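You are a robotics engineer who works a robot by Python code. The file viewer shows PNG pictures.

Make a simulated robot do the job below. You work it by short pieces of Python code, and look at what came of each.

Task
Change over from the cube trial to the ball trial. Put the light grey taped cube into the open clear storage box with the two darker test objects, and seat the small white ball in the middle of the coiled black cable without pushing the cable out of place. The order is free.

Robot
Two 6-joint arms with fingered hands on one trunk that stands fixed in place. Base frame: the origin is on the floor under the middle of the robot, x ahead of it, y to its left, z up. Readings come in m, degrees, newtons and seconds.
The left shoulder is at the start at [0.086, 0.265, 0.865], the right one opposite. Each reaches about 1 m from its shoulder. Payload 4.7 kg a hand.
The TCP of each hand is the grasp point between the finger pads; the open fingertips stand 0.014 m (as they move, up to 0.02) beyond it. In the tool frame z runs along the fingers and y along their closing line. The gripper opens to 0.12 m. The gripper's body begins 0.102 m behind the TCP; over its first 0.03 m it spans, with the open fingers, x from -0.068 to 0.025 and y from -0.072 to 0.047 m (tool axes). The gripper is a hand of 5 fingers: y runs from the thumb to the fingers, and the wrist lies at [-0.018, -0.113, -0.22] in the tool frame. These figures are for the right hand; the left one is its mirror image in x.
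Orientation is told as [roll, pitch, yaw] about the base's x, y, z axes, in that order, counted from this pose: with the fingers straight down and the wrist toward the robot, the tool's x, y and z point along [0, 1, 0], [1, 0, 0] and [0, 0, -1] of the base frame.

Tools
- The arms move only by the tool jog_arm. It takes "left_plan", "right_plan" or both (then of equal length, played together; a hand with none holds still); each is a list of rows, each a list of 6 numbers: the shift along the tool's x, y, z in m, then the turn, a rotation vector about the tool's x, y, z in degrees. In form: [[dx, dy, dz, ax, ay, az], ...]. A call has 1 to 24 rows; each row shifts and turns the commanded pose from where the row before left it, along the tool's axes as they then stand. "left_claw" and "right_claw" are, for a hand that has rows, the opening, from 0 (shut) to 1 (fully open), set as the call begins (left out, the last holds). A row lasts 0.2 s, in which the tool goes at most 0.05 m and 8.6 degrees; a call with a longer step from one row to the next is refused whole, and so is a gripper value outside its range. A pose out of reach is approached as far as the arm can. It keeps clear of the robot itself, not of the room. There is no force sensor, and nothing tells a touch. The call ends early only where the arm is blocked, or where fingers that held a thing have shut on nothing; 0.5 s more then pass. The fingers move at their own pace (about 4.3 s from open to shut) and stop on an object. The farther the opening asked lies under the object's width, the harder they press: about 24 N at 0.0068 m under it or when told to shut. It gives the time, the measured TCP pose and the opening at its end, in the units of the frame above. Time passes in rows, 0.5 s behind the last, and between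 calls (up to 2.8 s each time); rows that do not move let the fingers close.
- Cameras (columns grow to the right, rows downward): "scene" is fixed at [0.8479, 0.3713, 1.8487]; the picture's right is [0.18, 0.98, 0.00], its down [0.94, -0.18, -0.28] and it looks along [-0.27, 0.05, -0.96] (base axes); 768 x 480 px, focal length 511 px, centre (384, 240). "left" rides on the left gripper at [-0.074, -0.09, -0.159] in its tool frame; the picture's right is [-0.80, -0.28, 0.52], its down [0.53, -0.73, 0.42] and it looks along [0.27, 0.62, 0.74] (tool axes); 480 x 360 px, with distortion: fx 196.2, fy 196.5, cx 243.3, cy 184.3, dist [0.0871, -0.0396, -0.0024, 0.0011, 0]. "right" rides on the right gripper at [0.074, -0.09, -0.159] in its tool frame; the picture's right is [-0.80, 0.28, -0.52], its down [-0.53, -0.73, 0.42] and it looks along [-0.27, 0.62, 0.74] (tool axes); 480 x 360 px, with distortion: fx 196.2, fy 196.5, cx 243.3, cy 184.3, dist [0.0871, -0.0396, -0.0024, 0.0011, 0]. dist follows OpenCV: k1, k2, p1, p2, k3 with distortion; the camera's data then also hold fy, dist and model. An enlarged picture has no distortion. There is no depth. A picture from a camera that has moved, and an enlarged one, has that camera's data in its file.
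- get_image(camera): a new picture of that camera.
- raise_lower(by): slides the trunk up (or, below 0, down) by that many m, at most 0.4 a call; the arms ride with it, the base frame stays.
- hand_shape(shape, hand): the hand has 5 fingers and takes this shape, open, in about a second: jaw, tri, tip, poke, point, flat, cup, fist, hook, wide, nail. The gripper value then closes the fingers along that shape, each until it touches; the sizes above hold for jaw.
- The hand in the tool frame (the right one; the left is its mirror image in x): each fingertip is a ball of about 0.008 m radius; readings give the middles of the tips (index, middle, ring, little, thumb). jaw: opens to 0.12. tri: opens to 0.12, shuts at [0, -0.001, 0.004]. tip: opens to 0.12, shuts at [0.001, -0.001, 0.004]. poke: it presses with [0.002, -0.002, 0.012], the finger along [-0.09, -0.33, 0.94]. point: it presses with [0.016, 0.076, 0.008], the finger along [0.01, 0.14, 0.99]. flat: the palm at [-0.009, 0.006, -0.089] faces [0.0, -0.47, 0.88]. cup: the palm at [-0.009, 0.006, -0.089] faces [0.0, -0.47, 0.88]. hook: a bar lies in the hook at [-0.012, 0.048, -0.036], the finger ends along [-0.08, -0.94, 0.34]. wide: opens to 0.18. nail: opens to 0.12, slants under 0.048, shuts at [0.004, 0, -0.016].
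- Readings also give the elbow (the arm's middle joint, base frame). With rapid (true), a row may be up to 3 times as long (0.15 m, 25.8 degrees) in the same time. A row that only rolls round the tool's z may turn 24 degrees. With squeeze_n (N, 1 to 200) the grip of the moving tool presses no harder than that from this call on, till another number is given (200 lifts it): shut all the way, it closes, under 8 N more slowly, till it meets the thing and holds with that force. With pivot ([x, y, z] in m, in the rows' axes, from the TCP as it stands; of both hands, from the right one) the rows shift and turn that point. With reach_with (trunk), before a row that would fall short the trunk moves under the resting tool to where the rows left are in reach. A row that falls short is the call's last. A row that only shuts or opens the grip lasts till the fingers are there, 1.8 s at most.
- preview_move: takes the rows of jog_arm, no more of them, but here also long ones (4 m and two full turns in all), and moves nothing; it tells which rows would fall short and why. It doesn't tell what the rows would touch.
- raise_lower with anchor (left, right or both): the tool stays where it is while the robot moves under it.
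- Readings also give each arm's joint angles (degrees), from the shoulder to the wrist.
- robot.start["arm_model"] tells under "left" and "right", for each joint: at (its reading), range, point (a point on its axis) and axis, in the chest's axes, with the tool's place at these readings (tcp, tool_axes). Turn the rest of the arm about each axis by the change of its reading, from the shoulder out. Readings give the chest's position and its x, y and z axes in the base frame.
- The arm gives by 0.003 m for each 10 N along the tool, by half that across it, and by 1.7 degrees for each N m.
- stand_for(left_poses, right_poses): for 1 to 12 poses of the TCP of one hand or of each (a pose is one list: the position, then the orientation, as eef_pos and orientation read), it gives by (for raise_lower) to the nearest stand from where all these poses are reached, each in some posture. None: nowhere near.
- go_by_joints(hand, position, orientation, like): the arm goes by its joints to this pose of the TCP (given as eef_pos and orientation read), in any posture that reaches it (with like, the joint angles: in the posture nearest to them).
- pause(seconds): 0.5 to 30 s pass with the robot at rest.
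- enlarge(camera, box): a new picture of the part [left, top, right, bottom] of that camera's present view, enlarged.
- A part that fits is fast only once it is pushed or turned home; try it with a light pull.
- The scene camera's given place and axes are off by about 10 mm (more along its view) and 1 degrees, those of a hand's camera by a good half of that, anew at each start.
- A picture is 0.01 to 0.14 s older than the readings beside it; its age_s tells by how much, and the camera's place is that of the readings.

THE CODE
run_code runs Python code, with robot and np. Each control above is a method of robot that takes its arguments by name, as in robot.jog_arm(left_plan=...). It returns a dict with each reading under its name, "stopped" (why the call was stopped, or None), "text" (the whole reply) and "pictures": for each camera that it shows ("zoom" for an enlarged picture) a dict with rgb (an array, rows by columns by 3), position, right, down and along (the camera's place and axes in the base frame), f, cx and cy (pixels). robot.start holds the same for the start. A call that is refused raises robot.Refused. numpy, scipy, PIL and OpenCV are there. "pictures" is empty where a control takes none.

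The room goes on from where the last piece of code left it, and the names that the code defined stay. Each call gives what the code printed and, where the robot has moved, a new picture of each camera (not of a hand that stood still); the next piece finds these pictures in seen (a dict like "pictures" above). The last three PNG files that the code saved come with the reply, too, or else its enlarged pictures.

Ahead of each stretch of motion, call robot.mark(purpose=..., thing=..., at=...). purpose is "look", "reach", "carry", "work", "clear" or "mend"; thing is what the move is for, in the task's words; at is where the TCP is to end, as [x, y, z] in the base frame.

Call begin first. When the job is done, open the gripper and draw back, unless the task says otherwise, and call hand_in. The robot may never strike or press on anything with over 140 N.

Request:
begin()

```text
The code runs in /workdir/runs/start0.
time: 0.0
left_eef_pos: [0.3447, 0.4339, 1.0669]
left_orientation: [0.0, 0.0, 0.1]
left_finger_gap: 0.1199
left_shape: jaw
left_fingertips: [[-0.0069, 0.0674, 0.0042], [0.0126, 0.0675, 0.0048], [0.0325, 0.0683, -0.0004], [0.0514, 0.0661, -0.0217], [0.0002, -0.0694, 0.0033]]
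left_joint angles: [44.4, 133.8, 0.0, 111.7, 129.9, -81.8, 28.5]
left_elbow: [-0.0274, 0.5825, 1.1324]
right_eef_pos: [0.7053, 0.0794, 1.0966]
right_orientation: [-0.1, 0.1, 0.2]
right_finger_gap: 0.1196
right_shape: jaw
right_fingertips: [[0.0073, 0.0679, 0.0039], [-0.0133, 0.0682, 0.005], [-0.033, 0.069, -0.0001], [-0.0509, 0.0672, -0.0221], [-0.0001, -0.0688, 0.0031]]
right_joint angles: [117.3, 2.6, 0.0, 40.3, 11.7, -115.7, 30.2]
right_elbow: [0.4411, -0.091, 1.0707]
trunk travel left (down, up): [-0.336, 0.604]
chest position: [0.0028, 0.0026, 0.8589]
chest axes: [[1.0, 0.0004, -0.0031], [-0.0004, 1.0, -0.0024], [0.0031, 0.0024, 1.0]]
at 0 s; pictures: scene, right, left
```

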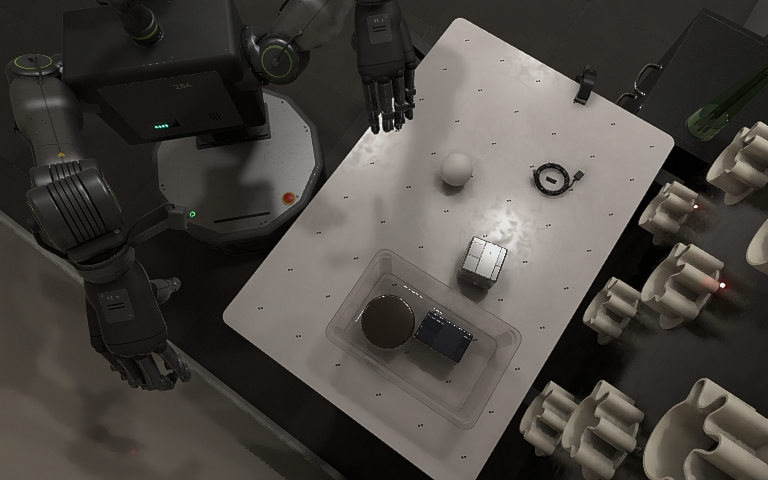

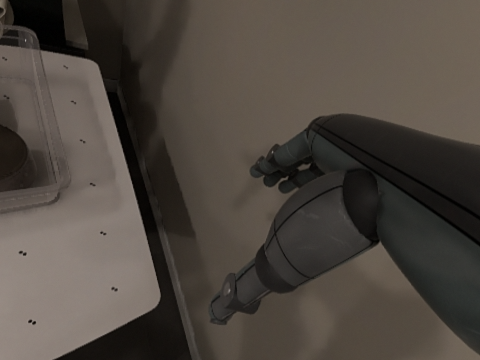

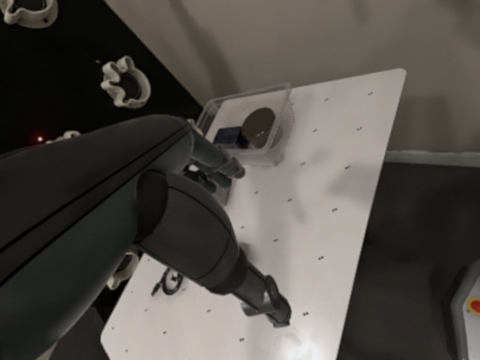

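```python
import json
print({k:(v if k not in('pictures','text') else '...') for k,v in robot.start.items()})
for c,p in robot.start['pictures'].items():
    print(c,{k:v for k,v in p.items() if k!='rgb'})
from PIL import Image
Z={}
for n,b in dict(ball=[420,130,600,230],cube=[430,215,540,305],box=[310,235,540,440]).items():
    r=robot.enlarge(camera='scene',box=b)
    Z[n]=r['pictures']['zoom']
    print(n,{k:v for k,v in Z[n].items() if k!='rgb'},Z[n]['rgb'].shape)
    Image.fromarray(Z[n]['rgb']).save(n+'.png')
```

```text
{'stopped': None, 'text': '...', 'time': 0.0, 'left_eef_pos': [0.3447, 0.4339, 1.0669], 'left_orientation': [0.0, 0.0, 0.1], 'left_finger_gap': 0.1199, 'left_shape': 'jaw', 'left_fingertips': [[-0.0069, 0.0674, 0.0042], [0.0126, 0.0675, 0.0048], [0.0325, 0.0683, -0.0004], [0.0514, 0.0661, -0.0217], [0.0002, -0.0694, 0.0033]], 'left_joint angles': [44.4, 133.8, 0.0, 111.7, 129.9, -81.8, 28.5], 'left_elbow': [-0.0274, 0.5825, 1.1324], 'right_eef_pos': [0.7053, 0.0794, 1.0966], 'right_orientation': [-0.1, 0.1, 0.2], 'right_finger_gap': 0.1196, 'right_shape': 'jaw', 'right_fingertips': [[0.0073, 0.0679, 0.0039], [-0.0133, 0.0682, 0.005], [-0.033, 0.069, -0.0001], [-0.0509, 0.0672, -0.0221], [-0.0001, -0.0688, 0.0031]], 'right_joint angles': [117.3, 2.6, 0.0, 40.3, 11.7, -115.7, 30.2], 'right_elbow': [0.4411, -0.091, 1.0707], 'trunk travel left (down, up)': [-0.336, 0.604], 'chest position': [0.0028, 0.0026, 0.8589], 'chest axes': [[1.0, 0.0004, -0.0031], [-0.0004, 1.0, -0.0024], [0.0031, 0.0024, 1.0]], 'pictures': '...', 'arm_model': {'left': {'at': [44.44, 133.83, 0.0, 111.67, 129.93, -81.83, 28.49], 'range': [[-66.0, 170.0], [-23.0, 147.0], [0.0, 0.0], [2.0, 144.0], [-164.0, 164.0], [-115.0, 115.0], [-172.0, 172.0]], 'point': [[0.0674, 0.1892, 0.001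], [0.083, 0.2628, 0.0073], [0.0425, 0.3599, 0.0805], [-0.0288, 0.5796, 0.2728], [0.0514, 0.5505, 0.341], [0.224, 0.4455, 0.4324], [0.2573, 0.4457, 0.3887]], 'axis': [[0.0009, -0.9546, -0.2979], [0.7119, -0.2085, 0.6706], [0.0, 0.0, 0.0], [0.6273, 0.6182, -0.4737], [-0.7782, 0.4737, -0.4123], [-0.3792, -0.8778, -0.2927], [-0.6062, -0.0034, 0.7953]], 'slides': [False, False, False, False, False, False, False], 'tcp': [0.3386, 0.4286, 0.2127], 'tool_axes': [[-0.0002, 1.0, 0.0041], [1.0, 0.0002, 0.0054], [0.0054, 0.0041, -1.0]]}, 'right': {'at': [117.32, 2.65, 0.0, 40.32, 11.71, -115.75, 30.25], 'range': [[-66.0, 170.0], [-23.0, 147.0], [0.0, 0.0], [2.0, 144.0], [-164.0, 164.0], [-115.0, 115.0], [-172.0, 172.0]], 'point': [[0.0674, -0.1934, 0.0001], [0.0871, -0.2594, 0.0311], [0.1971, -0.212, 0.0764], [0.4389, -0.0929, 0.2096], [0.5054, -0.0445, 0.2815], [0.5844, 0.0555, 0.4629], [0.6177, 0.0557, 0.4192]], 'axis': [[-0.0009, -0.9561, 0.2932], [0.4616, -0.2605, -0.848], [0.0, 0.0, 0.0], [0.2218, -0.8917, 0.3946], [0.3562, 0.4509, 0.8184], [0.4015, -0.8648, 0.3017], [0.6052, 0.0033, -0.796]], 'slides': [False, False, False, False, False, False, False], 'tcp': [0.6988, 0.0742, 0.2432], 'tool_axes': [[-0.0005, 1.0, 0.0037], [1.0, 0.0005, 0.0043], [0.0043, 0.0038, -1.0]]}}}
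scene {'position': array([0.8479, 0.3713, 1.8487]), 'right': array([0.1839, 0.9829, 0.    ]), 'down': array([ 0.9438, -0.1766, -0.2793]), 'along': array([-0.2745,  0.0514, -0.9602]), 'f': 511.0, 'cx': 384.0, 'cy': 240.0, 'age_s': 0.047}
right {'position': array([0.6145, 0.1545, 1.2564]), 'right': array([ 0.2828, -0.8011,  0.5275]), 'down': array([-0.7321, -0.5355, -0.4209]), 'along': array([ 0.6197, -0.2671, -0.738 ]), 'f': 196.2, 'cx': 243.3, 'cy': 184.3, 'fy': 196.5, 'dist': array([ 0.0871, -0.0396, -0.0024,  0.0011,  0.    ]), 'model': 'radial', 'age_s': 0.047}
left {'position': array([0.2563, 0.3595, 1.2247]), 'right': array([-0.2799, -0.8051, -0.523 ]), 'down': array([-0.7344,  0.5304, -0.4235]), 'along': array([ 0.6183,  0.2656, -0.7397]), 'f': 196.2, 'cx': 243.3, 'cy': 184.3, 'fy': 196.5, 'dist': array([ 0.0871, -0.0396, -0.0024,  0.0011,  0.    ]), 'model': 'radial', 'age_s': 0.028}
ball {'position': array([0.8479, 0.3713, 1.8487]), 'right': array([0.1839, 0.9829, 0.    ]), 'down': array([ 0.9438, -0.1766, -0.2793]), 'along': array([-0.2745,  0.0514, -0.9602]), 'f': 2180.1, 'cx': -153.6, 'cy': 496.0, 'age_s': 0.047} (480, 768, 3)
cube {'position': array([0.8479, 0.3713, 1.8487]), 'right': array([0.1839, 0.9829, 0.    ]), 'down': array([ 0.9438, -0.1766, -0.2793]), 'along': array([-0.2745,  0.0514, -0.9602]), 'f': 2725.1, 'cx': -154.7, 'cy': 133.3, 'age_s': 0.047} (480, 768, 3)
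box {'position': array([0.8479, 0.3713, 1.8487]), 'right': array([0.1839, 0.9829, 0.    ]), 'down': array([ 0.9438, -0.1766, -0.2793]), 'along': array([-0.2745,  0.0514, -0.9602]), 'f': 1196.4, 'cx': 288.0, 'cy': 11.7, 'age_s': 0.047} (480, 768, 3)
at 0 s; pictures: ball.png, cube.png, box.png
```

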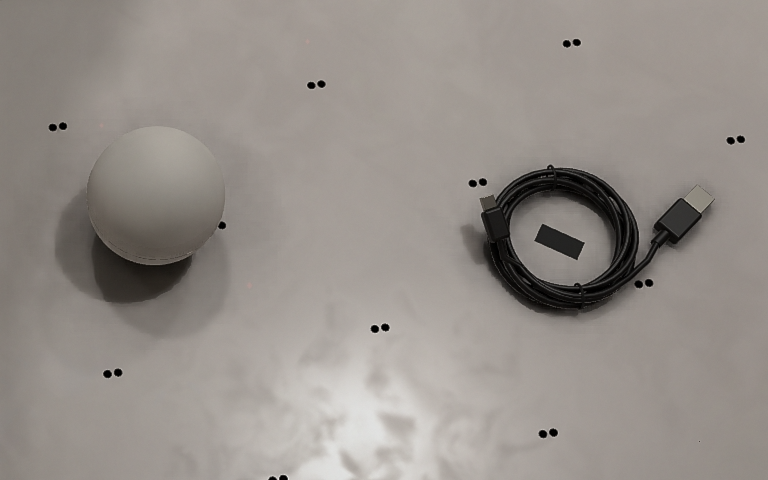

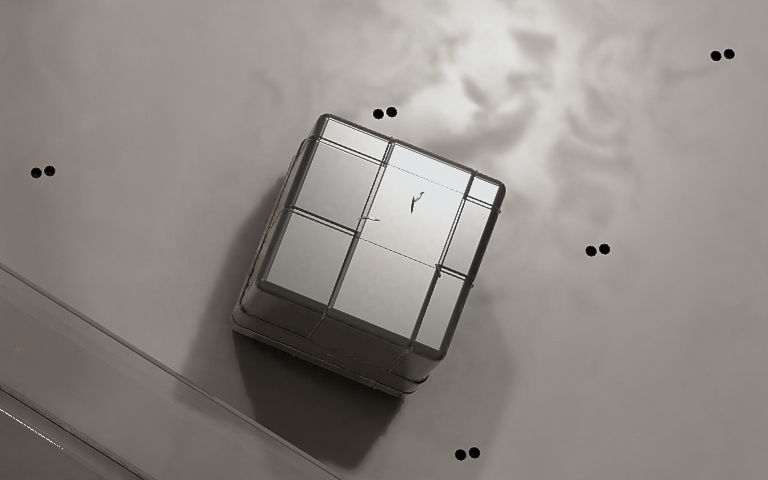

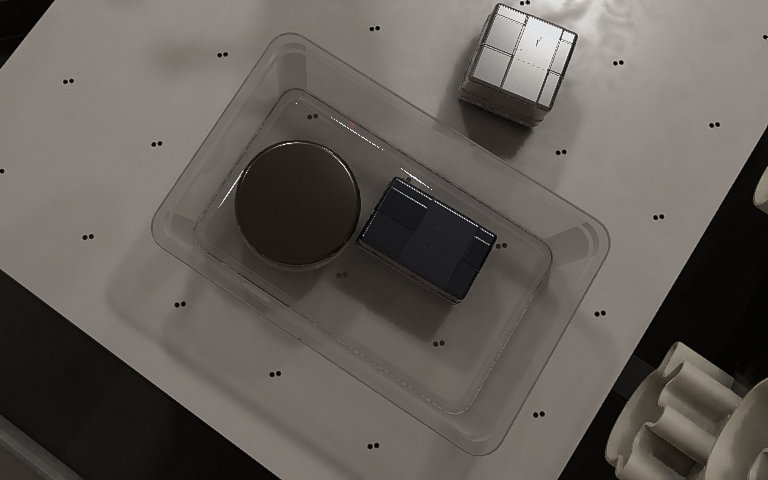

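```python
for n,c,b in [('l1','left',[180,50,420,230]),('l2','left',[140,180,380,360]),('r1','right',[0,0,240,360])]:
    r=robot.enlarge(camera=c,box=b)
    Z[n]=r['pictures']['zoom']
    print(n,{k:v for k,v in Z[n].items() if k!='rgb'},Z[n]['rgb'].shape)
    Image.fromarray(Z[n]['rgb']).save(n+'.png')
```

```text
l1 {'position': array([0.2563, 0.3595, 1.2247]), 'right': array([-0.2799, -0.8051, -0.523 ]), 'down': array([-0.7344,  0.5304, -0.4235]), 'along': array([ 0.6183,  0.2656, -0.7397]), 'f': 403.7, 'cx': 130.6, 'cy': 265.3, 'age_s': 0.028} (358, 480, 3)
l2 {'position': array([0.2563, 0.3595, 1.2247]), 'right': array([-0.2799, -0.8051, -0.523 ]), 'down': array([-0.7344,  0.5304, -0.4235]), 'along': array([ 0.6183,  0.2656, -0.7397]), 'f': 403.1, 'cx': 208.1, 'cy': 9.7, 'age_s': 0.028} (358, 480, 3)
r1 {'position': array([0.6145, 0.1545, 1.2564]), 'right': array([ 0.2828, -0.8011,  0.5275]), 'down': array([-0.7321, -0.5355, -0.4209]), 'along': array([ 0.6197, -0.2671, -0.738 ]), 'f': 186.4, 'cx': 292.8, 'cy': 181.7, 'age_s': 0.047} (358, 480, 3)
at 0 s; pictures: l1.png, l2.png, r1.png
```

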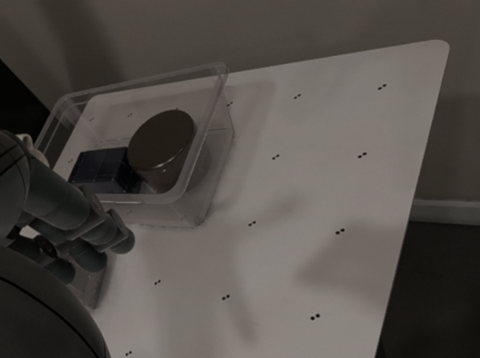

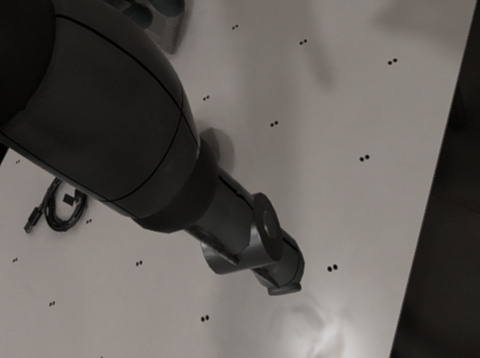

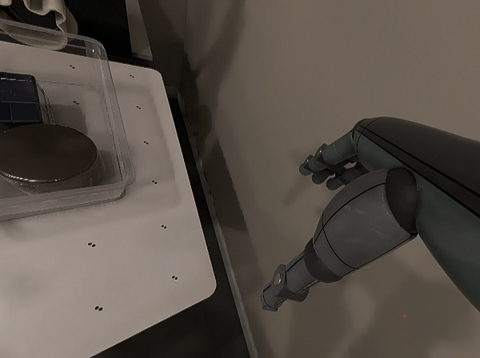

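```python
import cv2
from scipy.spatial.transform import Rotation as Rot
def ray(p,u,v):
    if p.get('dist') is not None:
        K=np.array([[p['f'],0,p['cx']],[0,p.get('fy',p['f']),p['cy']],[0,0,1]])
        x,y=cv2.undistortPoints(np.array([[[u,v]]],float),K,np.array(p['dist']))[0,0]
    else:
        x=(u-p['cx'])/p['f'];y=(v-p['cy'])/p['f']
    d=p['along']+x*p['right']+y*p['down']
    return np.array(p['position']),d/np.linalg.norm(d)
def onz(p,u,v,z):
    o,d=ray(p,u,v);return o+d*(z-o[2])/d[2]
def proj(p,X):
    X=np.atleast_2d(X)-p['position']
    c=np.stack([X@p['right'],X@p['down'],X@p['along']],1)
    if p.get('dist') is not None:
        K=np.array([[p['f'],0,p['cx']],[0,p.get('fy',p['f']),p['cy']],[0,0,1]])
        return cv2.projectPoints(c,np.zeros(3),np.zeros(3),K,np.array(p['dist']))[0][:,0]
    return np.stack([p['cx']+p['f']*c[:,0]/c[:,2],p['cy']+p['f']*c[:,1]/c[:,2]],1)
def tri(*rays):
    A=np.zeros((3,3));b=np.zeros(3)
    for o,d in rays:
        M=np.eye(3)-np.outer(d,d);A+=M;b+=M@o
    X=np.linalg.solve(A,b)
    return X,[round(float(np.linalg.norm(np.cross(X-o,d))),4) for o,d in rays]
S0=robot.start['pictures']['scene'];L0=robot.start['pictures']['left'];R0=robot.start['pictures']['right']
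print(tri(ray(S0,261,308),ray(Z['l1'],381,87),ray(Z['r1'],175,278)))
print(tri(ray(S0,290,269.5),ray(Z['l1'],362,155),ray(Z['r1'],99,308.5)))
print(tri(ray(S0,286,335.5),ray(Z['l1'],297,96),ray(Z['r1'],164,227)))
print(tri(ray(Z['ball'],560,242),ray(Z['l2'],70,199)))
r=robot.enlarge(camera='scene',box=[215,150,455,370]);Z['s2']=r['pictures']['zoom'];Image.fromarray(Z['s2']['rgb']).save('s2.png')
```

```text
(array([0.63815261, 0.13973466, 0.79002559]), [0.0107, 0.0115, 0.0015])
(array([0.56654884, 0.21137787, 0.7914098 ]), [0.0105, 0.0115, 0.004])
(array([0.70703464, 0.20298953, 0.79829947]), [0.0085, 0.0051, 0.0109])
(array([0.47370707, 0.82559131, 0.77741418]), [0.0004, 0.0004])
at 0 s; pictures: s2.png
```

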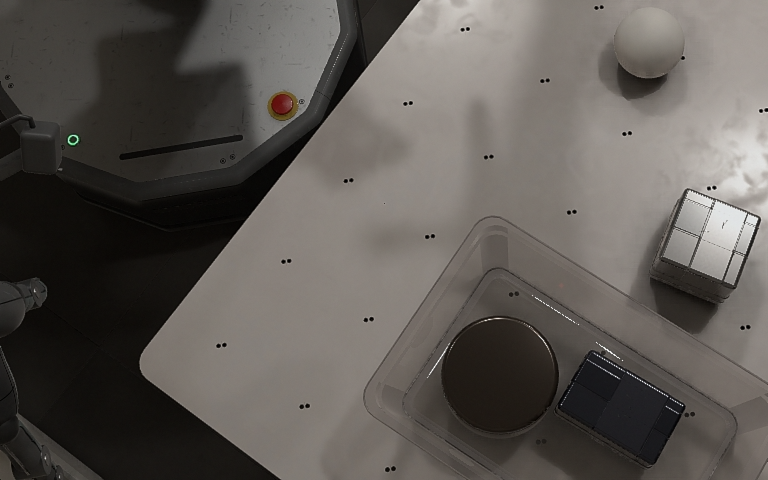

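```python
from scipy import ndimage as ndi
def dots(p,sig=None,zt=0.79):
    g=p['rgb'].astype(float).mean(2)
    bg=ndi.median_filter(g,size=21)
    m=(g<bg*0.66)&(bg>45)
    m2=ndi.binary_dilation(m,iterations=2)
    lab,n=ndi.label(m2)
    out=[]
    for i,sl in enumerate(ndi.find_objects(lab)):
        mm=(lab[sl]==i+1)
        w=np.clip(bg[sl]-g[sl],0,None)*mm
        ys,xs=np.mgrid[sl]
        if sl[0].start<2 or sl[1].start<2 or sl[0].stop>g.shape[0]-2 or sl[1].stop>g.shape[1]-2: continue
        u=(xs*w).sum()/w.sum();v=(ys*w).sum()/w.sum()
        X=onz(p,u,v,zt);dist=(X-p['position'])@p['along']
        sz=(max(mm.shape)-4)*dist/p['f']
        ring=ndi.binary_dilation(lab==i+1,iterations=4)&~(lab==i+1)
        if 0.004<sz<0.016 and g[ring].std()/g[ring].mean()<0.07: out.append((u,v,X))
    return out
V=[]
for c,bs in dict(scene=[[215,170,455,370],[340,10,600,170],[440,100,700,260],[340,290,600,480],[400,180,660,340]],left=[[270,60,410,170],[240,140,400,260],[200,220,380,360],[90,240,250,360]],right=[[0,40,160,200],[0,200,180,360]]).items():
    for b in bs:
        p=robot.enlarge(camera=c,box=b)['pictures']['zoom']
        d=dots(p)
        V.append((c,p,d))
        print(c,b,[tuple(np.round(x[2][:2],3)) for x in d].__repr__().replace('np.float64',''))
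```

```text
scene [215, 170, 455, 370] [((0.434), (0.504)), ((0.433), (0.363)), ((0.505), (0.574)), ((0.457), (0.181)), ((0.504), (0.433)), ((0.503), (0.292)), ((0.577), (0.644)), ((0.575), (0.503)), ((0.615), (0.647)), ((0.574), (0.361)), ((0.573), (0.22)), ((0.645), (0.431)), ((0.644), (0.29)), ((0.643), (0.148)), ((0.714), (0.218))]
scene [340, 10, 600, 170] [((0.084), (0.72)), ((0.045), (0.494)), ((0.155), (0.79)), ((0.154), (0.649)), ((0.226), (0.859)), ((0.225), (0.718)), ((0.224), (0.577)), ((0.296), (0.788)), ((0.295), (0.647)), ((0.367), (0.858)), ((0.366), (0.717)), ((0.364), (0.576)), ((0.438), (0.928)), ((0.363), (0.435)), ((0.437), (0.787))]
scene [440, 100, 700, 260] [((0.296), (0.788)), ((0.295), (0.647)), ((0.368), (0.999)), ((0.367), (0.858)), ((0.366), (0.717)), ((0.439), (1.069)), ((0.438), (0.928)), ((0.437), (0.787)), ((0.509), (0.998)), ((0.507), (0.716)), ((0.505), (0.574)), ((0.579), (0.927)), ((0.578), (0.786)), ((0.577), (0.644)), ((0.649), (0.856)), ((0.616), (0.646))]
scene [340, 290, 600, 480] [((0.644), (0.29)), ((0.718), (0.643)), ((0.789), (0.713)), ((0.859), (0.642)), ((0.858), (0.5)), ((0.857), (0.358)), ((0.93), (0.57)), ((0.928), (0.428)), ((1.0), (0.498))]
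scene [400, 180, 660, 340] [((0.434), (0.505)), ((0.507), (0.716)), ((0.505), (0.574)), ((0.579), (0.927)), ((0.578), (0.786)), ((0.577), (0.644)), ((0.575), (0.503)), ((0.649), (0.856)), ((0.615), (0.647)), ((0.648), (0.714)), ((0.719), (0.784)), ((0.718), (0.643)), ((0.789), (0.713))]
left [270, 60, 410, 170] [((0.637), (0.127)), ((0.709), (0.198)), ((0.566), (0.199)), ((0.639), (0.271)), ((0.568), (0.344)), ((0.495), (0.272))]
left [240, 140, 400, 260] [((0.567), (0.344)), ((0.495), (0.272)), ((0.569), (0.488)), ((0.496), (0.417)), ((0.423), (0.345)), ((0.497), (0.562)), ((0.425), (0.49))]
left [200, 220, 380, 360] [((0.497), (0.562)), ((0.424), (0.49)), ((0.351), (0.418)), ((0.354), (0.71)), ((0.279), (0.492)), ((0.28), (0.638))]
left [90, 240, 250, 360] [((0.572), (0.923)), ((0.427), (0.781)), ((0.501), (0.998)), ((0.428), (0.927)), ((0.354), (0.71)), ((0.429), (1.073)), ((0.355), (0.855)), ((0.28), (0.638)), ((0.356), (1.001))]
right [0, 40, 160, 200] [((0.926), (0.583)), ((1.0), (0.51)), ((0.928), (0.437)), ((0.856), (0.363))]
right [0, 200, 180, 360] [((0.71), (0.216)), ((0.636), (0.289)), ((0.637), (0.142)), ((0.563), (0.215))]
at 0 s; pictures: 017_zoom.png, 018_zoom.png, 019_zoom.png
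```

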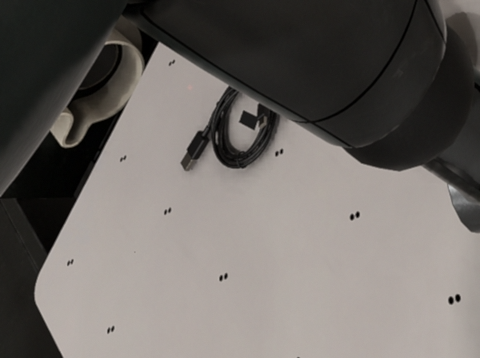

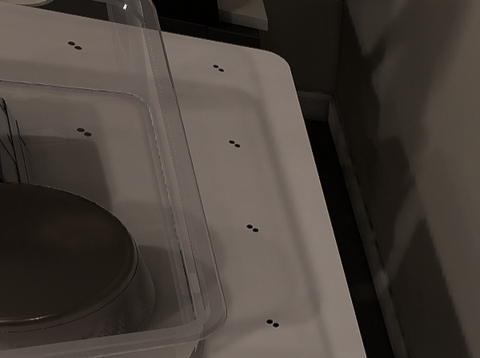

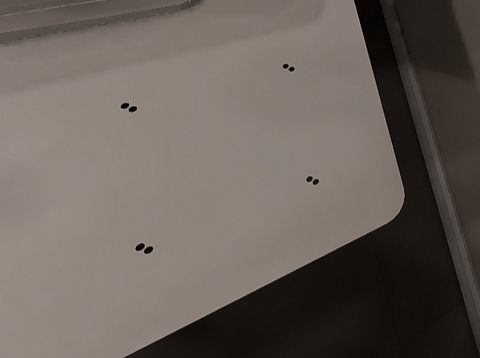

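```python
from scipy.optimize import least_squares
def corr(p,e):
    R=np.stack([p['right'],p['down'],p['along']],1)
    U,_,Vt=np.linalg.svd(R);R=U@Vt
    R2=R@Rot.from_rotvec(e[3:]).as_matrix()
    q=dict(p);q['position']=p['position']+R@e[:3];q['right'],q['down'],q['along']=R2.T
    return q
g0=np.array([0.572,0.355]);a0=np.radians(44.7)
def gidx(X,g=g0,a=a0,s=0.1):
    A=np.array([[np.cos(a),np.sin(a)],[-np.sin(a),np.cos(a)]])
    return A@(X[:2]-g)/s
OBS=[]
def addobs(c,p,d,tol=0.22):
    uv=[];ij=[]
    for u,v,X in d:
        f=gidx(X);k=np.round(f)
        if np.abs(f-k).max()<tol: uv.append((u,v));ij.append(k)
    if uv: OBS.append((c,{k:v for k,v in p.items() if k!='rgb'},np.array(uv),np.array(ij)))
for c,p,d in V:
    addobs(c,p,[x for x in d if not(c=='scene' and np.abs(gidx(x[2],np.array([.574,.361]))-np.round(gidx(x[2]))).max()>0.05)])
CI=dict(scene=0,left=1,right=2)
EXTRA=[]
def res(x,sp=0.003):
    z,gx,gy,a,s=x[:5];E=x[5:].reshape(3,6);r=[]
    A=np.array([[np.cos(a),np.sin(a)],[-np.sin(a),np.cos(a)]])
    for c,p,uv,ij in OBS:
        P=np.c_[ij@A*s+[gx,gy],np.full(len(ij),z)]
        r.append(((proj(corr(p,E[CI[c]]),P)-uv)/ (p['f']*(0.0006 if c=='scene' else 0.002))).ravel())
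    for c,p,uv,P,sg in EXTRA:
        r.append(((proj(corr(p,E[CI[c]]),P)-uv)/sg).ravel())
    r+= [E[0,:3]/[.008,.008,.015],E[0,3:]/np.radians(.8),E[1:,:3].ravel()/.004,E[1:,3:].ravel()/np.radians(.5),[(s-0.1)/sp]]
    return np.concatenate(r)
for sp in(0.003,0.00001):
    sol=least_squares(res,np.r_[0.79,g0,a0,0.1,np.zeros(18)],args=(sp,),loss='soft_l1',x_scale=0.01)
    sd=np.sqrt(np.diag(np.linalg.inv(sol.jac.T@sol.jac)))
    print(sol.x[:5].round(4),sd[:5].round(4),sol.cost,len(sol.fun))
    E=sol.x[5:].reshape(3,6);print(np.c_[E[:,:3]*1000,np.degrees(E[:,3:])].round(2))
```

```text
[0.8075 0.5656 0.3521 0.7882 0.0995] [0.0066 0.0039 0.0039 0.0069 0.0012] 11.076507467548332 217
[[-6.38 -7.17 -9.5   0.23 -0.27 -0.69]
 [-5.5   0.12  1.27  0.2  -0.56 -0.64]
 [ 0.64  2.2   1.76 -0.    0.06  0.29]]
[0.8052 0.5664 0.3524 0.7882 0.1   ] [0.0036 0.0034 0.0038 0.0068 0.    ] 11.163772972468657 217
[[ -5.62  -6.03 -13.13   0.23  -0.27  -0.69]
 [ -5.54   0.89   1.     0.19  -0.56  -0.64]
 [  1.18   1.94   2.33   0.02   0.11   0.28]]
at 0 s; pictures: none, as the robot has not moved
```

```python
np.set_printoptions(precision=4,suppress=True)
ZT=sol.x[0]
C=lambda c,p:corr(p,E[CI[c]])
pb=C('scene',Z['ball']);pc=C('scene',Z['cube']);px=C('scene',Z['box'])
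B=onz(pb,156.5,195.5,ZT+0.035);print('ball',B,'r',69/pb['f']*((B-pb['position'])@pb['along']))
for n,uv in dict(tag=(560,242),inL=(510,238),inR=(613,238),inT=(560,190),inB=(565,284),outL=(486,238),outR=(639,238),outT=(560,167),outB=(567,310)).items(): print(n,onz(pb,*uv,ZT+0.006))
for h in(0.06,0.07,0.08):
    print(h,[onz(pc,*uv,ZT+h)[:2] for uv in[(323,113),(507,182),(443,361),(256,288)]])
print('bottom',[onz(pc,*uv,ZT)[:2] for uv in[(408,398),(232,330)]])
pl=C('left',Z['l1']);pr=C('right',Z['r1'])
print('rim corner',tri(ray(px,153,232),ray(pl,226,64),ray(pr,131,194)))
print('rim corner2',tri(ray(px,287,33),ray(pl,180,200)))
print('base',[onz(px,*uv,ZT)[:2] for uv in[(292,88),(553,255),(462,415),(193,242)]])
print('cyl',tri(ray(px,297.5,202.5),ray(pl,161,140),ray(pr,44,152)))
for n,b in dict(cable=[522,150,594,204],boxz=[410,290,530,435],cube2=[445,228,525,295]).items():
    Z[n]=robot.enlarge(camera='scene',box=b)['pictures']['zoom'];Image.fromarray(Z[n]['rgb']).save(n+'.png')
```

```text
ball [0.4168 0.5999 0.8402] r 0.0351797165456915
tag [0.4665 0.808  0.8112]
inL [0.4598 0.7829 0.8112]
inR [0.469  0.8357 0.8112]
inT [0.4379 0.8157 0.8112]
inB [0.4897 0.8043 0.8112]
outL [0.4577 0.7706 0.8112]
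outR [0.4714 0.8491 0.8112]
outT [0.4252 0.8191 0.8112]
outB [0.5038 0.8016 0.8112]
0.06 [array([0.5777, 0.597 ]), array([0.6164, 0.6598]), array([0.6797, 0.6198]), array([0.6404, 0.5571])]
0.07 [array([0.5804, 0.5947]), array([0.6187, 0.6568]), array([0.6813, 0.6172]), array([0.6425, 0.5552])]
0.08 [array([0.5831, 0.5923]), array([0.621 , 0.6539]), array([0.683 , 0.6147]), array([0.6445, 0.5533])]
bottom [array([0.6818, 0.618 ]), array([0.6432, 0.5556])]
rim corner (array([0.7209, 0.2728, 0.8984]), [0.0062, 0.0062, 0.0107])
rim corner2 (array([0.5814, 0.4075, 0.8948]), [0.0026, 0.0026])
base [array([0.6084, 0.4098]), array([0.7937, 0.6078]), array([0.9092, 0.5019]), array([0.729, 0.301])]
cyl (array([0.7175, 0.3944, 0.8747]), [0.0022, 0.003, 0.0032])
at 0 s; pictures: cable.png, boxz.png, cube2.png
```

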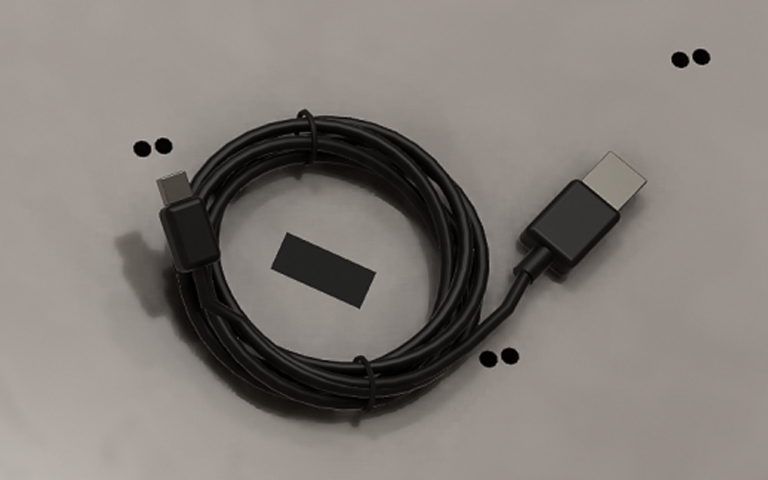

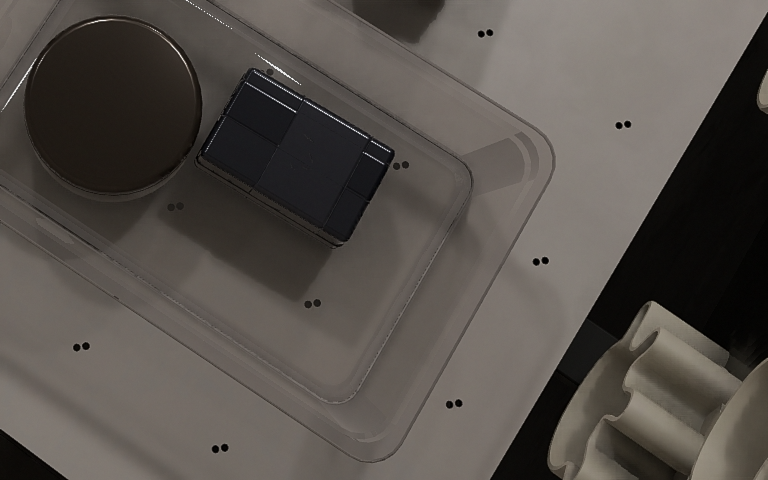

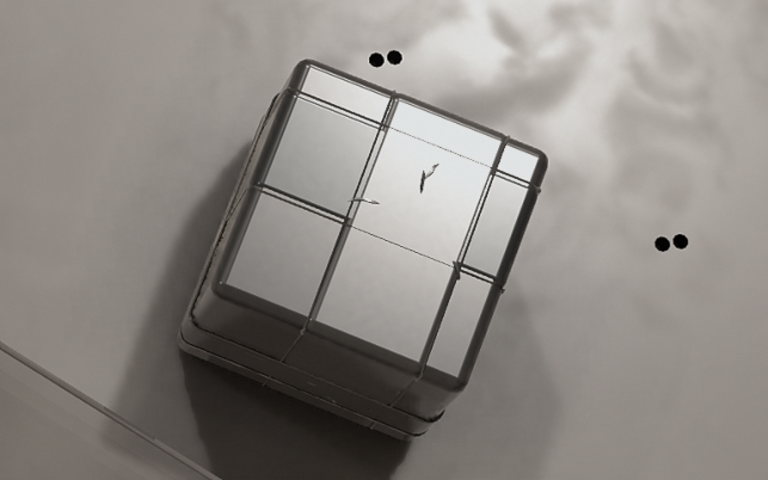

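```python
ab=np.radians(47.5);U=np.array([np.cos(ab),np.sin(ab)]);Wv=np.array([np.sin(ab),-np.cos(ab)]);O=np.array([0.76,0.455])
uvb=lambda X:np.array([(X[:2]-O)@U,(X[:2]-O)@Wv])
pz=C('scene',Z['boxz'])
for h in(0.04,0.05,0.06): print('blue',h,[uvb(onz(pz,*uv,ZT+h)) for uv in[(250,67),(396,150),(344,243),(197,155)]])
print('blue bottom',[uvb(onz(pz,*uv,ZT+.003)) for uv in[(335,248),(197,165)]])
print('floor',[uvb(onz(pz,*uv,ZT+.003)) for uv in[(300,60),(440,148),(468,205),(420,282),(362,388),(310,393),(200,318),(50,217)]])
print('rim',[uvb(onz(pz,*uv,ZT+.092)) for uv in[(325,0),(530,125),(548,188),(480,305),(400,444),(350,455),(117,298),(0,220)]])
print('cyl',uvb(np.array([.7175,.3944])),88/pz['f']*.97)
print('cube',uvb(np.array([.631,.606])))
for n,c,b in [('l3','left',[190,75,300,175]),('r3','right',[0,15,110,215])]:
    Z[n]=robot.enlarge(camera=c,box=b)['pictures']['zoom'];Image.fromarray(np.clip(Z[n]['rgb']*1.6,0,255).astype('uint8')).resize((960,716),Image.BICUBIC).save(n+'.png')
```

```text
blue 0.04 [array([-0.0159, -0.0558]), array([ 0.0828, -0.0603]), array([0.084 , 0.0028]), array([-0.0152,  0.006 ])]
blue 0.05 [array([-0.0158, -0.0541]), array([ 0.082 , -0.0585]), array([0.0831, 0.004 ]), array([-0.0152,  0.0071])]
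blue 0.06 [array([-0.0157, -0.0523]), array([ 0.0811, -0.0567]), array([0.0822, 0.0052]), array([-0.0151,  0.0082])]
blue bottom [array([0.0842, 0.004 ]), array([-0.0123,  0.0069])]
floor [array([ 0.0079, -0.083 ]), array([ 0.1084, -0.0827]), array([ 0.1397, -0.0619]), array([ 0.1375, -0.0064]), array([0.1386, 0.065 ]), array([0.114 , 0.0841]), array([0.0367, 0.0829]), array([-0.0713,  0.0818])]
rim [array([ 0.0009, -0.1034]), array([ 0.1351, -0.1041]), array([ 0.1604, -0.0787]), array([ 0.159 , -0.0027]), array([0.1578, 0.0837]), array([0.1379, 0.103 ]), array([-0.0111,  0.1019]), array([-0.0886,  0.1016])]
cyl [-0.0734  0.0096] 0.0504670687004848
cube [ 0.0242 -0.1971]
at 0 s; pictures: l3.png, r3.png
```

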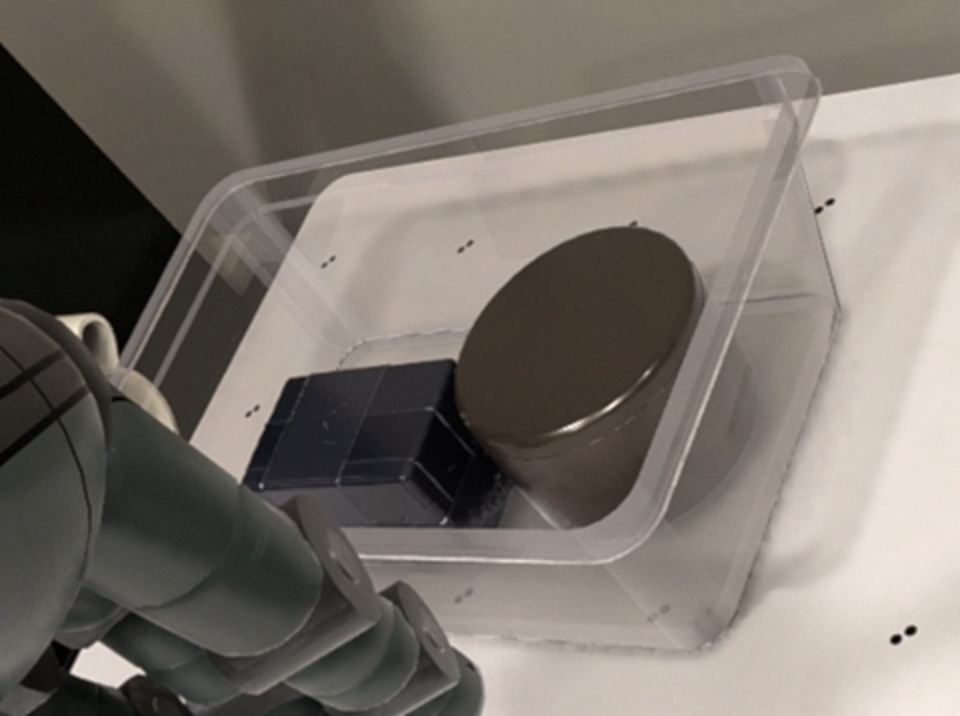

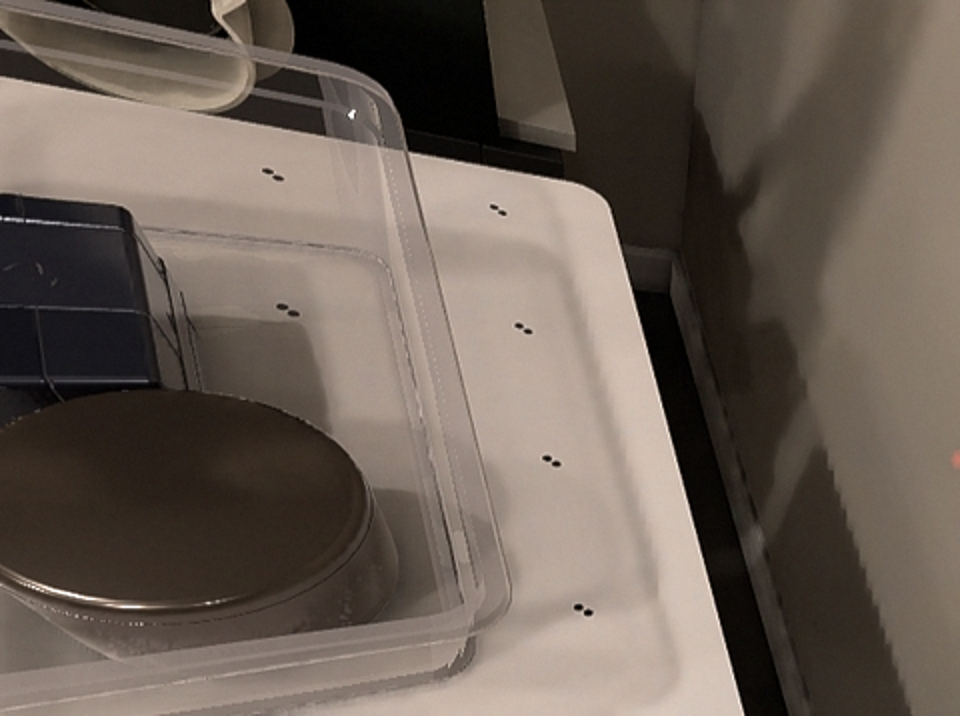

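```python
from scipy.interpolate import PchipInterpolator
RB=np.array([[0,1,0],[1,0,0],[0,0,-1.]]).T
def Rof(o): return Rot.from_euler('xyz',o,degrees=True).as_matrix()@RB
last=robot.start
def cur(): return np.array(last['left_eef_pos']),np.array(last['left_orientation'])
def torows(poses):
    rows=[]
    for a,b in zip(poses[:-1],poses[1:]):
        Ra,Rb=Rof(a[3:]),Rof(b[3:])
        rows.append([float(x) for x in np.r_[Ra.T@(np.array(b[:3])-a[:3]),Rot.from_matrix(Ra.T@Rb).as_rotvec(degrees=True)]])
    return rows
def path(wps,step=0.025,astep=5,n=None,start=None):
    P=np.array([np.r_[cur()] if start is None else start]+[list(w) for w in wps],float)
    d=np.maximum(np.linalg.norm(np.diff(P[:,:3],axis=0),axis=1)/step,np.linalg.norm(np.diff(P[:,3:],axis=0),axis=1)/astep)
    s=np.r_[0,np.cumsum(d)];f=PchipInterpolator(s,P)
    n=n or int(min(24,max(2,np.ceil(s[-1]*1.25))))
    t=np.linspace(0,1,n+1);t=0.4*t+0.6*(3*t**2-2*t**3)
    return torows(f(t*s[-1]))
def show(r):
    print({k:r[k] for k in r if k.startswith('left') or k in('stopped','time','chest position')})
def go(rows,**k):
    global last
    last=robot.jog_arm(left_plan=rows,**k);show(last);return last
route=[np.r_[cur()],[.417,.6,.94,0,0,30],[.417,.6,.845,0,0,30],[.44,.7,.92,0,0,30],[.466,.808,.845,0,0,30],[.466,.808,.96,0,0,30],[.631,.606,.96,0,0,58],[.631,.606,.86,0,0,58],[.631,.606,.99,0,0,58],[.834,.469,.99,0,0,47],[.834,.469,.86,0,0,47]]
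print(robot.preview_move(left_plan=torows(np.array(route)))['text'])
# FK / IK for a look at the postures
AM=robot.start['arm_model']['left']
def fk(q,chest=None,axes=None):
    T=np.eye(4);pts=[]
    for i in range(7):
        p=np.array(AM['point'][i]);pts.append((T@np.r_[p,1])[:3])
        a=np.array(AM['axis'][i])
        if not a.any(): continue
        R=Rot.from_rotvec(a/np.linalg.norm(a)*np.radians(q[i]-AM['at'][i])).as_matrix()
        M=np.eye(4);M[:3,:3]=R;M[:3,3]=p-R@p;T=T@M
    c=np.array(last['chest position']);A=np.array(last['chest axes']).T
    return c+A@(T@np.r_[AM['tcp'],1])[:3],A@T[:3,:3]@np.array(AM['tool_axes']).T,c+np.array(pts)@A.T
def ik(pose,q0):
    f=lambda q:np.r_[fk(q)[0]-pose[:3],0.3*Rot.from_matrix(fk(q)[1]@Rof(pose[3:]).T).as_rotvec(),1e-6*(q-q0)]
    s=least_squares(f,q0);return s.x,s.cost
q=np.array(AM['at'])
for w in np.array(route):
    q,c=ik(w,q);print(w,q.round(0),round(c,6),fk(q)[2][3].round(2))
```

```text
left hand would fall short: row 1, 2, 3, 4, 5, 6, 7, 8, 9, 10 (row 1: the arm can't take that pose from this posture; short by 0.158 m and 21.0 degrees; another posture of the arm reaches the last pose; with reach_with the robot looks for a place from which the rows are in reach)
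left fingertips at the last pose, as now bent (base frame): [[0.885, 0.512, 0.858], [0.87, 0.526, 0.857], [0.857, 0.54, 0.862], [0.842, 0.551, 0.884], [0.786, 0.417, 0.859]]
[0.3447 0.4339 1.0669 0.     0.     0.1   ] [ 44. 133.  -0. 112. 129. -82.  29.] 0.0 [-0.02  0.59  1.13]
[ 0.417  0.6    0.94   0.     0.    30.   ] [  37.  110.    0.  108.   92. -100.   51.] 0.000885 [0.1  0.66 1.02]
[ 0.417  0.6    0.845  0.     0.    30.   ] [ 22. 110.   0. 117.  86. -89.  60.] 0.002298 [0.1  0.66 1.02]
[ 0.44  0.7   0.92  0.    0.   30.  ] [ 26. 110.   0.  89.  91. -90.  32.] 0.001246 [0.1  0.66 1.02]
[ 0.466  0.808  0.845  0.     0.    30.   ] [  5. 110.   0.  72.  99. -69.  15.] 0.000662 [0.1  0.67 1.01]
[ 0.466  0.808  0.96   0.     0.    30.   ] [ 24. 110.   0.  69.  93. -83.  13.] 9e-06 [0.1  0.66 1.02]
[ 0.631  0.606  0.96   0.     0.    58.   ] [-27. 159.   0.  75. 132. -55.  57.] 0.0 [0.24 0.43 1.21]
[ 0.631  0.606  0.86   0.     0.    58.   ] [-31. 158.   0.  86. 122. -44.  70.] 0.0 [0.26 0.45 1.2 ]
[ 0.631  0.606  0.99   0.     0.    58.   ] [-27. 160.   0.  70. 135. -59.  53.] 0.0 [0.24 0.43 1.21]
[ 0.834  0.469  0.99   0.     0.    47.   ] [-63. 180.   0.  10. 169. -76.  34.] 0.000229 [0.43 0.34 1.06]
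[ 0.834  0.469  0.86   0.     0.    47.   ] [-61. 182.   0.  36. 166. -56.  40.] 0.0 [0.43 0.32 1.07]
at 0 s; pictures: scene
```

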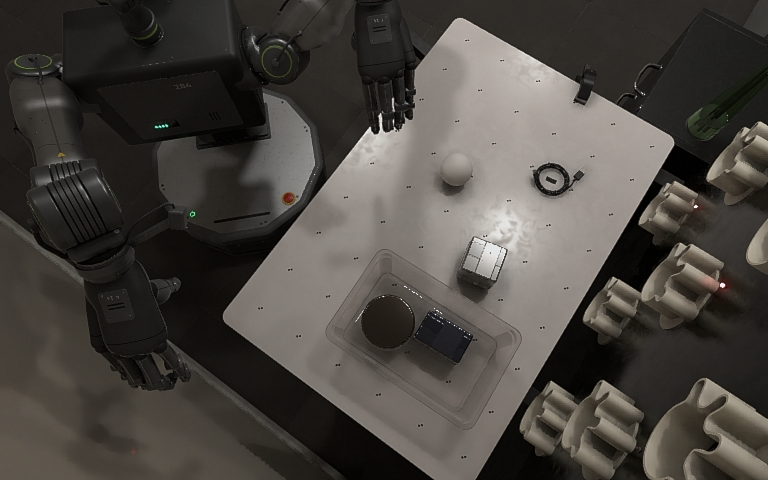

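```python
JP=np.array(AM['point']);JA=np.array(AM['axis']);JI=[0,1,3,4,5,6];Q0=np.array(AM['at']);RG=np.array(AM['range'])
JA[JI]/=np.linalg.norm(JA[JI],axis=1)[:,None]
KK=[np.array([[0,-a[2],a[1]],[a[2],0,-a[0]],[-a[1],a[0],0]]) for a in JA]
CH0=np.array(robot.start['chest position']);CA=np.array(robot.start['chest axes']).T;TA=np.array(AM['tool_axes']).T
def fk2(q,dz=0):
    R=CA.copy();t=CH0+[0,0,dz];ps=[];ax=[]
    for i in JI:
        p=R@JP[i]+t;ps.append(p);ax.append(R@JA[i])
        th=np.radians(q[i]-Q0[i]);R=R@(np.eye(3)+np.sin(th)*KK[i]+(1-np.cos(th))*KK[i]@KK[i]);t=p-R@JP[i]
    X=R@AM['tcp']+t;ps=np.array(ps);ax=np.array(ax)
    return X,R@TA,ps,np.r_[np.cross(ax,X-ps).T,0.3*ax.T]
def ik2(pose,q0,dz=0,it=40):
    q=np.array(q0,float);Rt=Rof(pose[3:])
    for k in range(it):
        X,R,ps,J=fk2(q,dz);e=np.r_[pose[:3]-X,0.3*cv2.Rodrigues(Rt@R.T)[0].ravel()]
        if np.linalg.norm(e)<2e-4: break
        d=J.T@np.linalg.solve(J@J.T+1e-5*np.eye(6),e);d*=min(1,0.35/np.abs(d).max())
        q[JI]+=np.degrees(d);q=np.clip(q,RG[:,0],RG[:,1])
    return q,np.linalg.norm(e),np.linalg.svd(J)[1][-1],ps[2]
rng=np.random.default_rng(0)
seeds=[Q0]+[np.array([a,b,0,70,c,-90,30.]) for a,b,c in[(60,30,30),(50,70,60),(90,10,0),(30,100,90),(0,140,130),(70,-10,-10)]]
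def allsol(pose,dz):
    out=[]
    for s in seeds:
        q,e,sv,el=ik2(np.array(pose,float),s,dz)
        if e<5e-4 and not any(np.abs(q-o[0]).max()<4 for o in out): out.append((q,sv,el))
    return out
import time;t=time.time()
for dz in(0,0.1,0.2,0.3,0.4):
    print('dz',dz)
    for n,P,ys in[('ball',[.417,.6,.845],(-30,0,15,30,50,70)),('cable',[.466,.808,.845],(-30,0,15,30,50,70)),('cube',[.631,.606,.86],(-32,58)),('box',[.834,.469,.86],(-42.5,47.5)),('boxhi',[.834,.469,.98],(-42.5,47.5))]:
        for y in ys:
            print(' ',n,y,[(list(map(int,q[JI])),round(float(sv),3)) for q,sv,el in allsol(P+[0,0,y],dz)])
print(time.time()-t)
```

```text
dz 0
  ball -30 []
  ball 0 []
  ball 15 []
  ball 30 []
  ball 50 []
  ball 70 []
  cable -30 [([30, 95, 50, 109, -97, -55], 0.035)]
  cable 0 []
  cable 15 []
  cable 30 []
  cable 50 []
  cable 70 []
  cube -32 [([54, 72, 71, 84, -103, -25], 0.09)]
  cube 58 []
  box -42.5 []
  box 47.5 [([78, 34, 56, 0, -108, 34], 0.099)]
  boxhi -42.5 []
  boxhi 47.5 [([95, 35, 35, -4, -104, 30], 0.054)]
dz 0.1
  ball -30 []
  ball 0 []
  ball 15 []
  ball 30 []
  ball 50 []
  ball 70 []
  cable -30 [([7, 96, 57, 123, -80, -60], 0.036)]
  cable 0 []
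  cable 15 []
  cable 30 []
  cable 50 []
  cable 70 []
  cube -32 [([40, 71, 77, 86, -91, -26], 0.096)]
  cube 58 []
  box -42.5 [([75, 43, 33, 55, -93, -50], 0.048)]
  box 47.5 [([67, 32, 63, 0, -105, 38], 0.116)]
  boxhi -42.5 []
  boxhi 47.5 [([80, 34, 53, 0, -108, 34], 0.094)]
dz 0.2
  ball -30 []
  ball 0 []
  ball 15 []
  ball 30 []
  ball 50 []
  ball 70 [([-1, 93, 132, 57, -99, 110], 0.032), ([-26, 126, 131, 61, -65, 130], 0.037)]
  cable -30 [([1, 89, 60, 121, -73, -63], 0.051)]
  cable 0 []
  cable 15 []
  cable 30 []
  cable 50 []
  cable 70 [([-9, 98, 95, 60, -71, 82], 0.038), ([-37, 121, 93, 74, -44, 95], 0.043)]
  cube -32 [([30, 68, 80, 85, -83, -29], 0.104)]
  cube 58 [([34, 55, 100, 24, -114, 59], 0.112)]
  box -42.5 [([65, 40, 37, 57, -87, -51], 0.058)]
  box 47.5 [([58, 29, 66, 0, -99, 41], 0.124)]
  boxhi -42.5 [([77, 43, 30, 54, -94, -51], 0.043)]
  boxhi 47.5 [([69, 33, 62, 0, -106, 37], 0.114)]
dz 0.3
  ball -30 []
  ball 0 []
  ball 15 []
  ball 30 [([-32, 103, 128, 35, -49, 93], 0.015), ([-43, 116, 127, 24, -40, 113], 0.013)]
  ball 50 [([-14, 83, 131, 39, -82, 91], 0.054)]
  ball 70 [([-3, 71, 130, 36, -108, 98], 0.068)]
  cable -30 [([2, 80, 58, 114, -70, -67], 0.067)]
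  cable 0 [([-13, 87, 76, 107, -42, -27], 0.068)]
  cable 15 [([-18, 90, 83, 91, -35, 3], 0.068)]
  cable 30 [([-18, 91, 88, 70, -39, 35], 0.063), ([-65, 129, 85, 101, 5, 44], 0.01)]
  cable 50 [([-13, 87, 93, 54, -55, 62], 0.073), ([-64, 132, 89, 35, -11, 130], 0.025)]
  cable 70 [([-4, 81, 94, 44, -76, 78], 0.086)]
  cube -32 [([23, 62, 78, 81, -76, -34], 0.111)]
  cube 58 [([26, 49, 98, 17, -105, 59], 0.128)]
  box -42.5 [([60, 38, 33, 57, -79, -57], 0.05)]
  box 47.5 [([51, 26, 63, -2, -90, 44], 0.123)]
  boxhi -42.5 [([67, 41, 37, 57, -89, -51], 0.057)]
  boxhi 47.5 [([60, 30, 66, 0, -101, 41], 0.123)]
dz 0.4
  ball -30 [([-20, 76, 103, 94, -40, -34], 0.075)]
  ball 0 [([-24, 76, 114, 53, -38, 27], 0.076)]
  ball 15 [([-23, 73, 118, 38, -49, 49], 0.093)]
  ball 30 [([-19, 69, 122, 30, -64, 63], 0.095)]
  ball 50 [([-13, 61, 124, 23, -85, 76], 0.095)]
  ball 70 [([-6, 54, 123, 17, -103, 86], 0.094)]
  cable -30 [([6, 70, 49, 106, -69, -74], 0.068)]
  cable 0 [([-7, 73, 70, 95, -44, -31], 0.079)]
  cable 15 [([-10, 74, 77, 78, -40, -1], 0.071)]
  cable 30 [([-11, 74, 82, 58, -43, 28], 0.079)]
  cable 50 [([-8, 71, 87, 41, -57, 56], 0.105)]
  cable 70 [([-2, 67, 88, 32, -73, 73], 0.123)]
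  cube -32 [([20, 55, 72, 76, -71, -42], 0.108)]
  cube 58 [([20, 42, 93, 10, -94, 58], 0.149)]
  box -42.5 []
  box 47.5 [([47, 23, 56, -4, -78, 47], 0.11)]
  boxhi -42.5 [([60, 38, 35, 57, -81, -56], 0.053)]
  boxhi 47.5 [([52, 27, 64, -1, -92, 43], 0.124)]
2.092653751373291
at 0 s; pictures: none, as the robot has not moved
```

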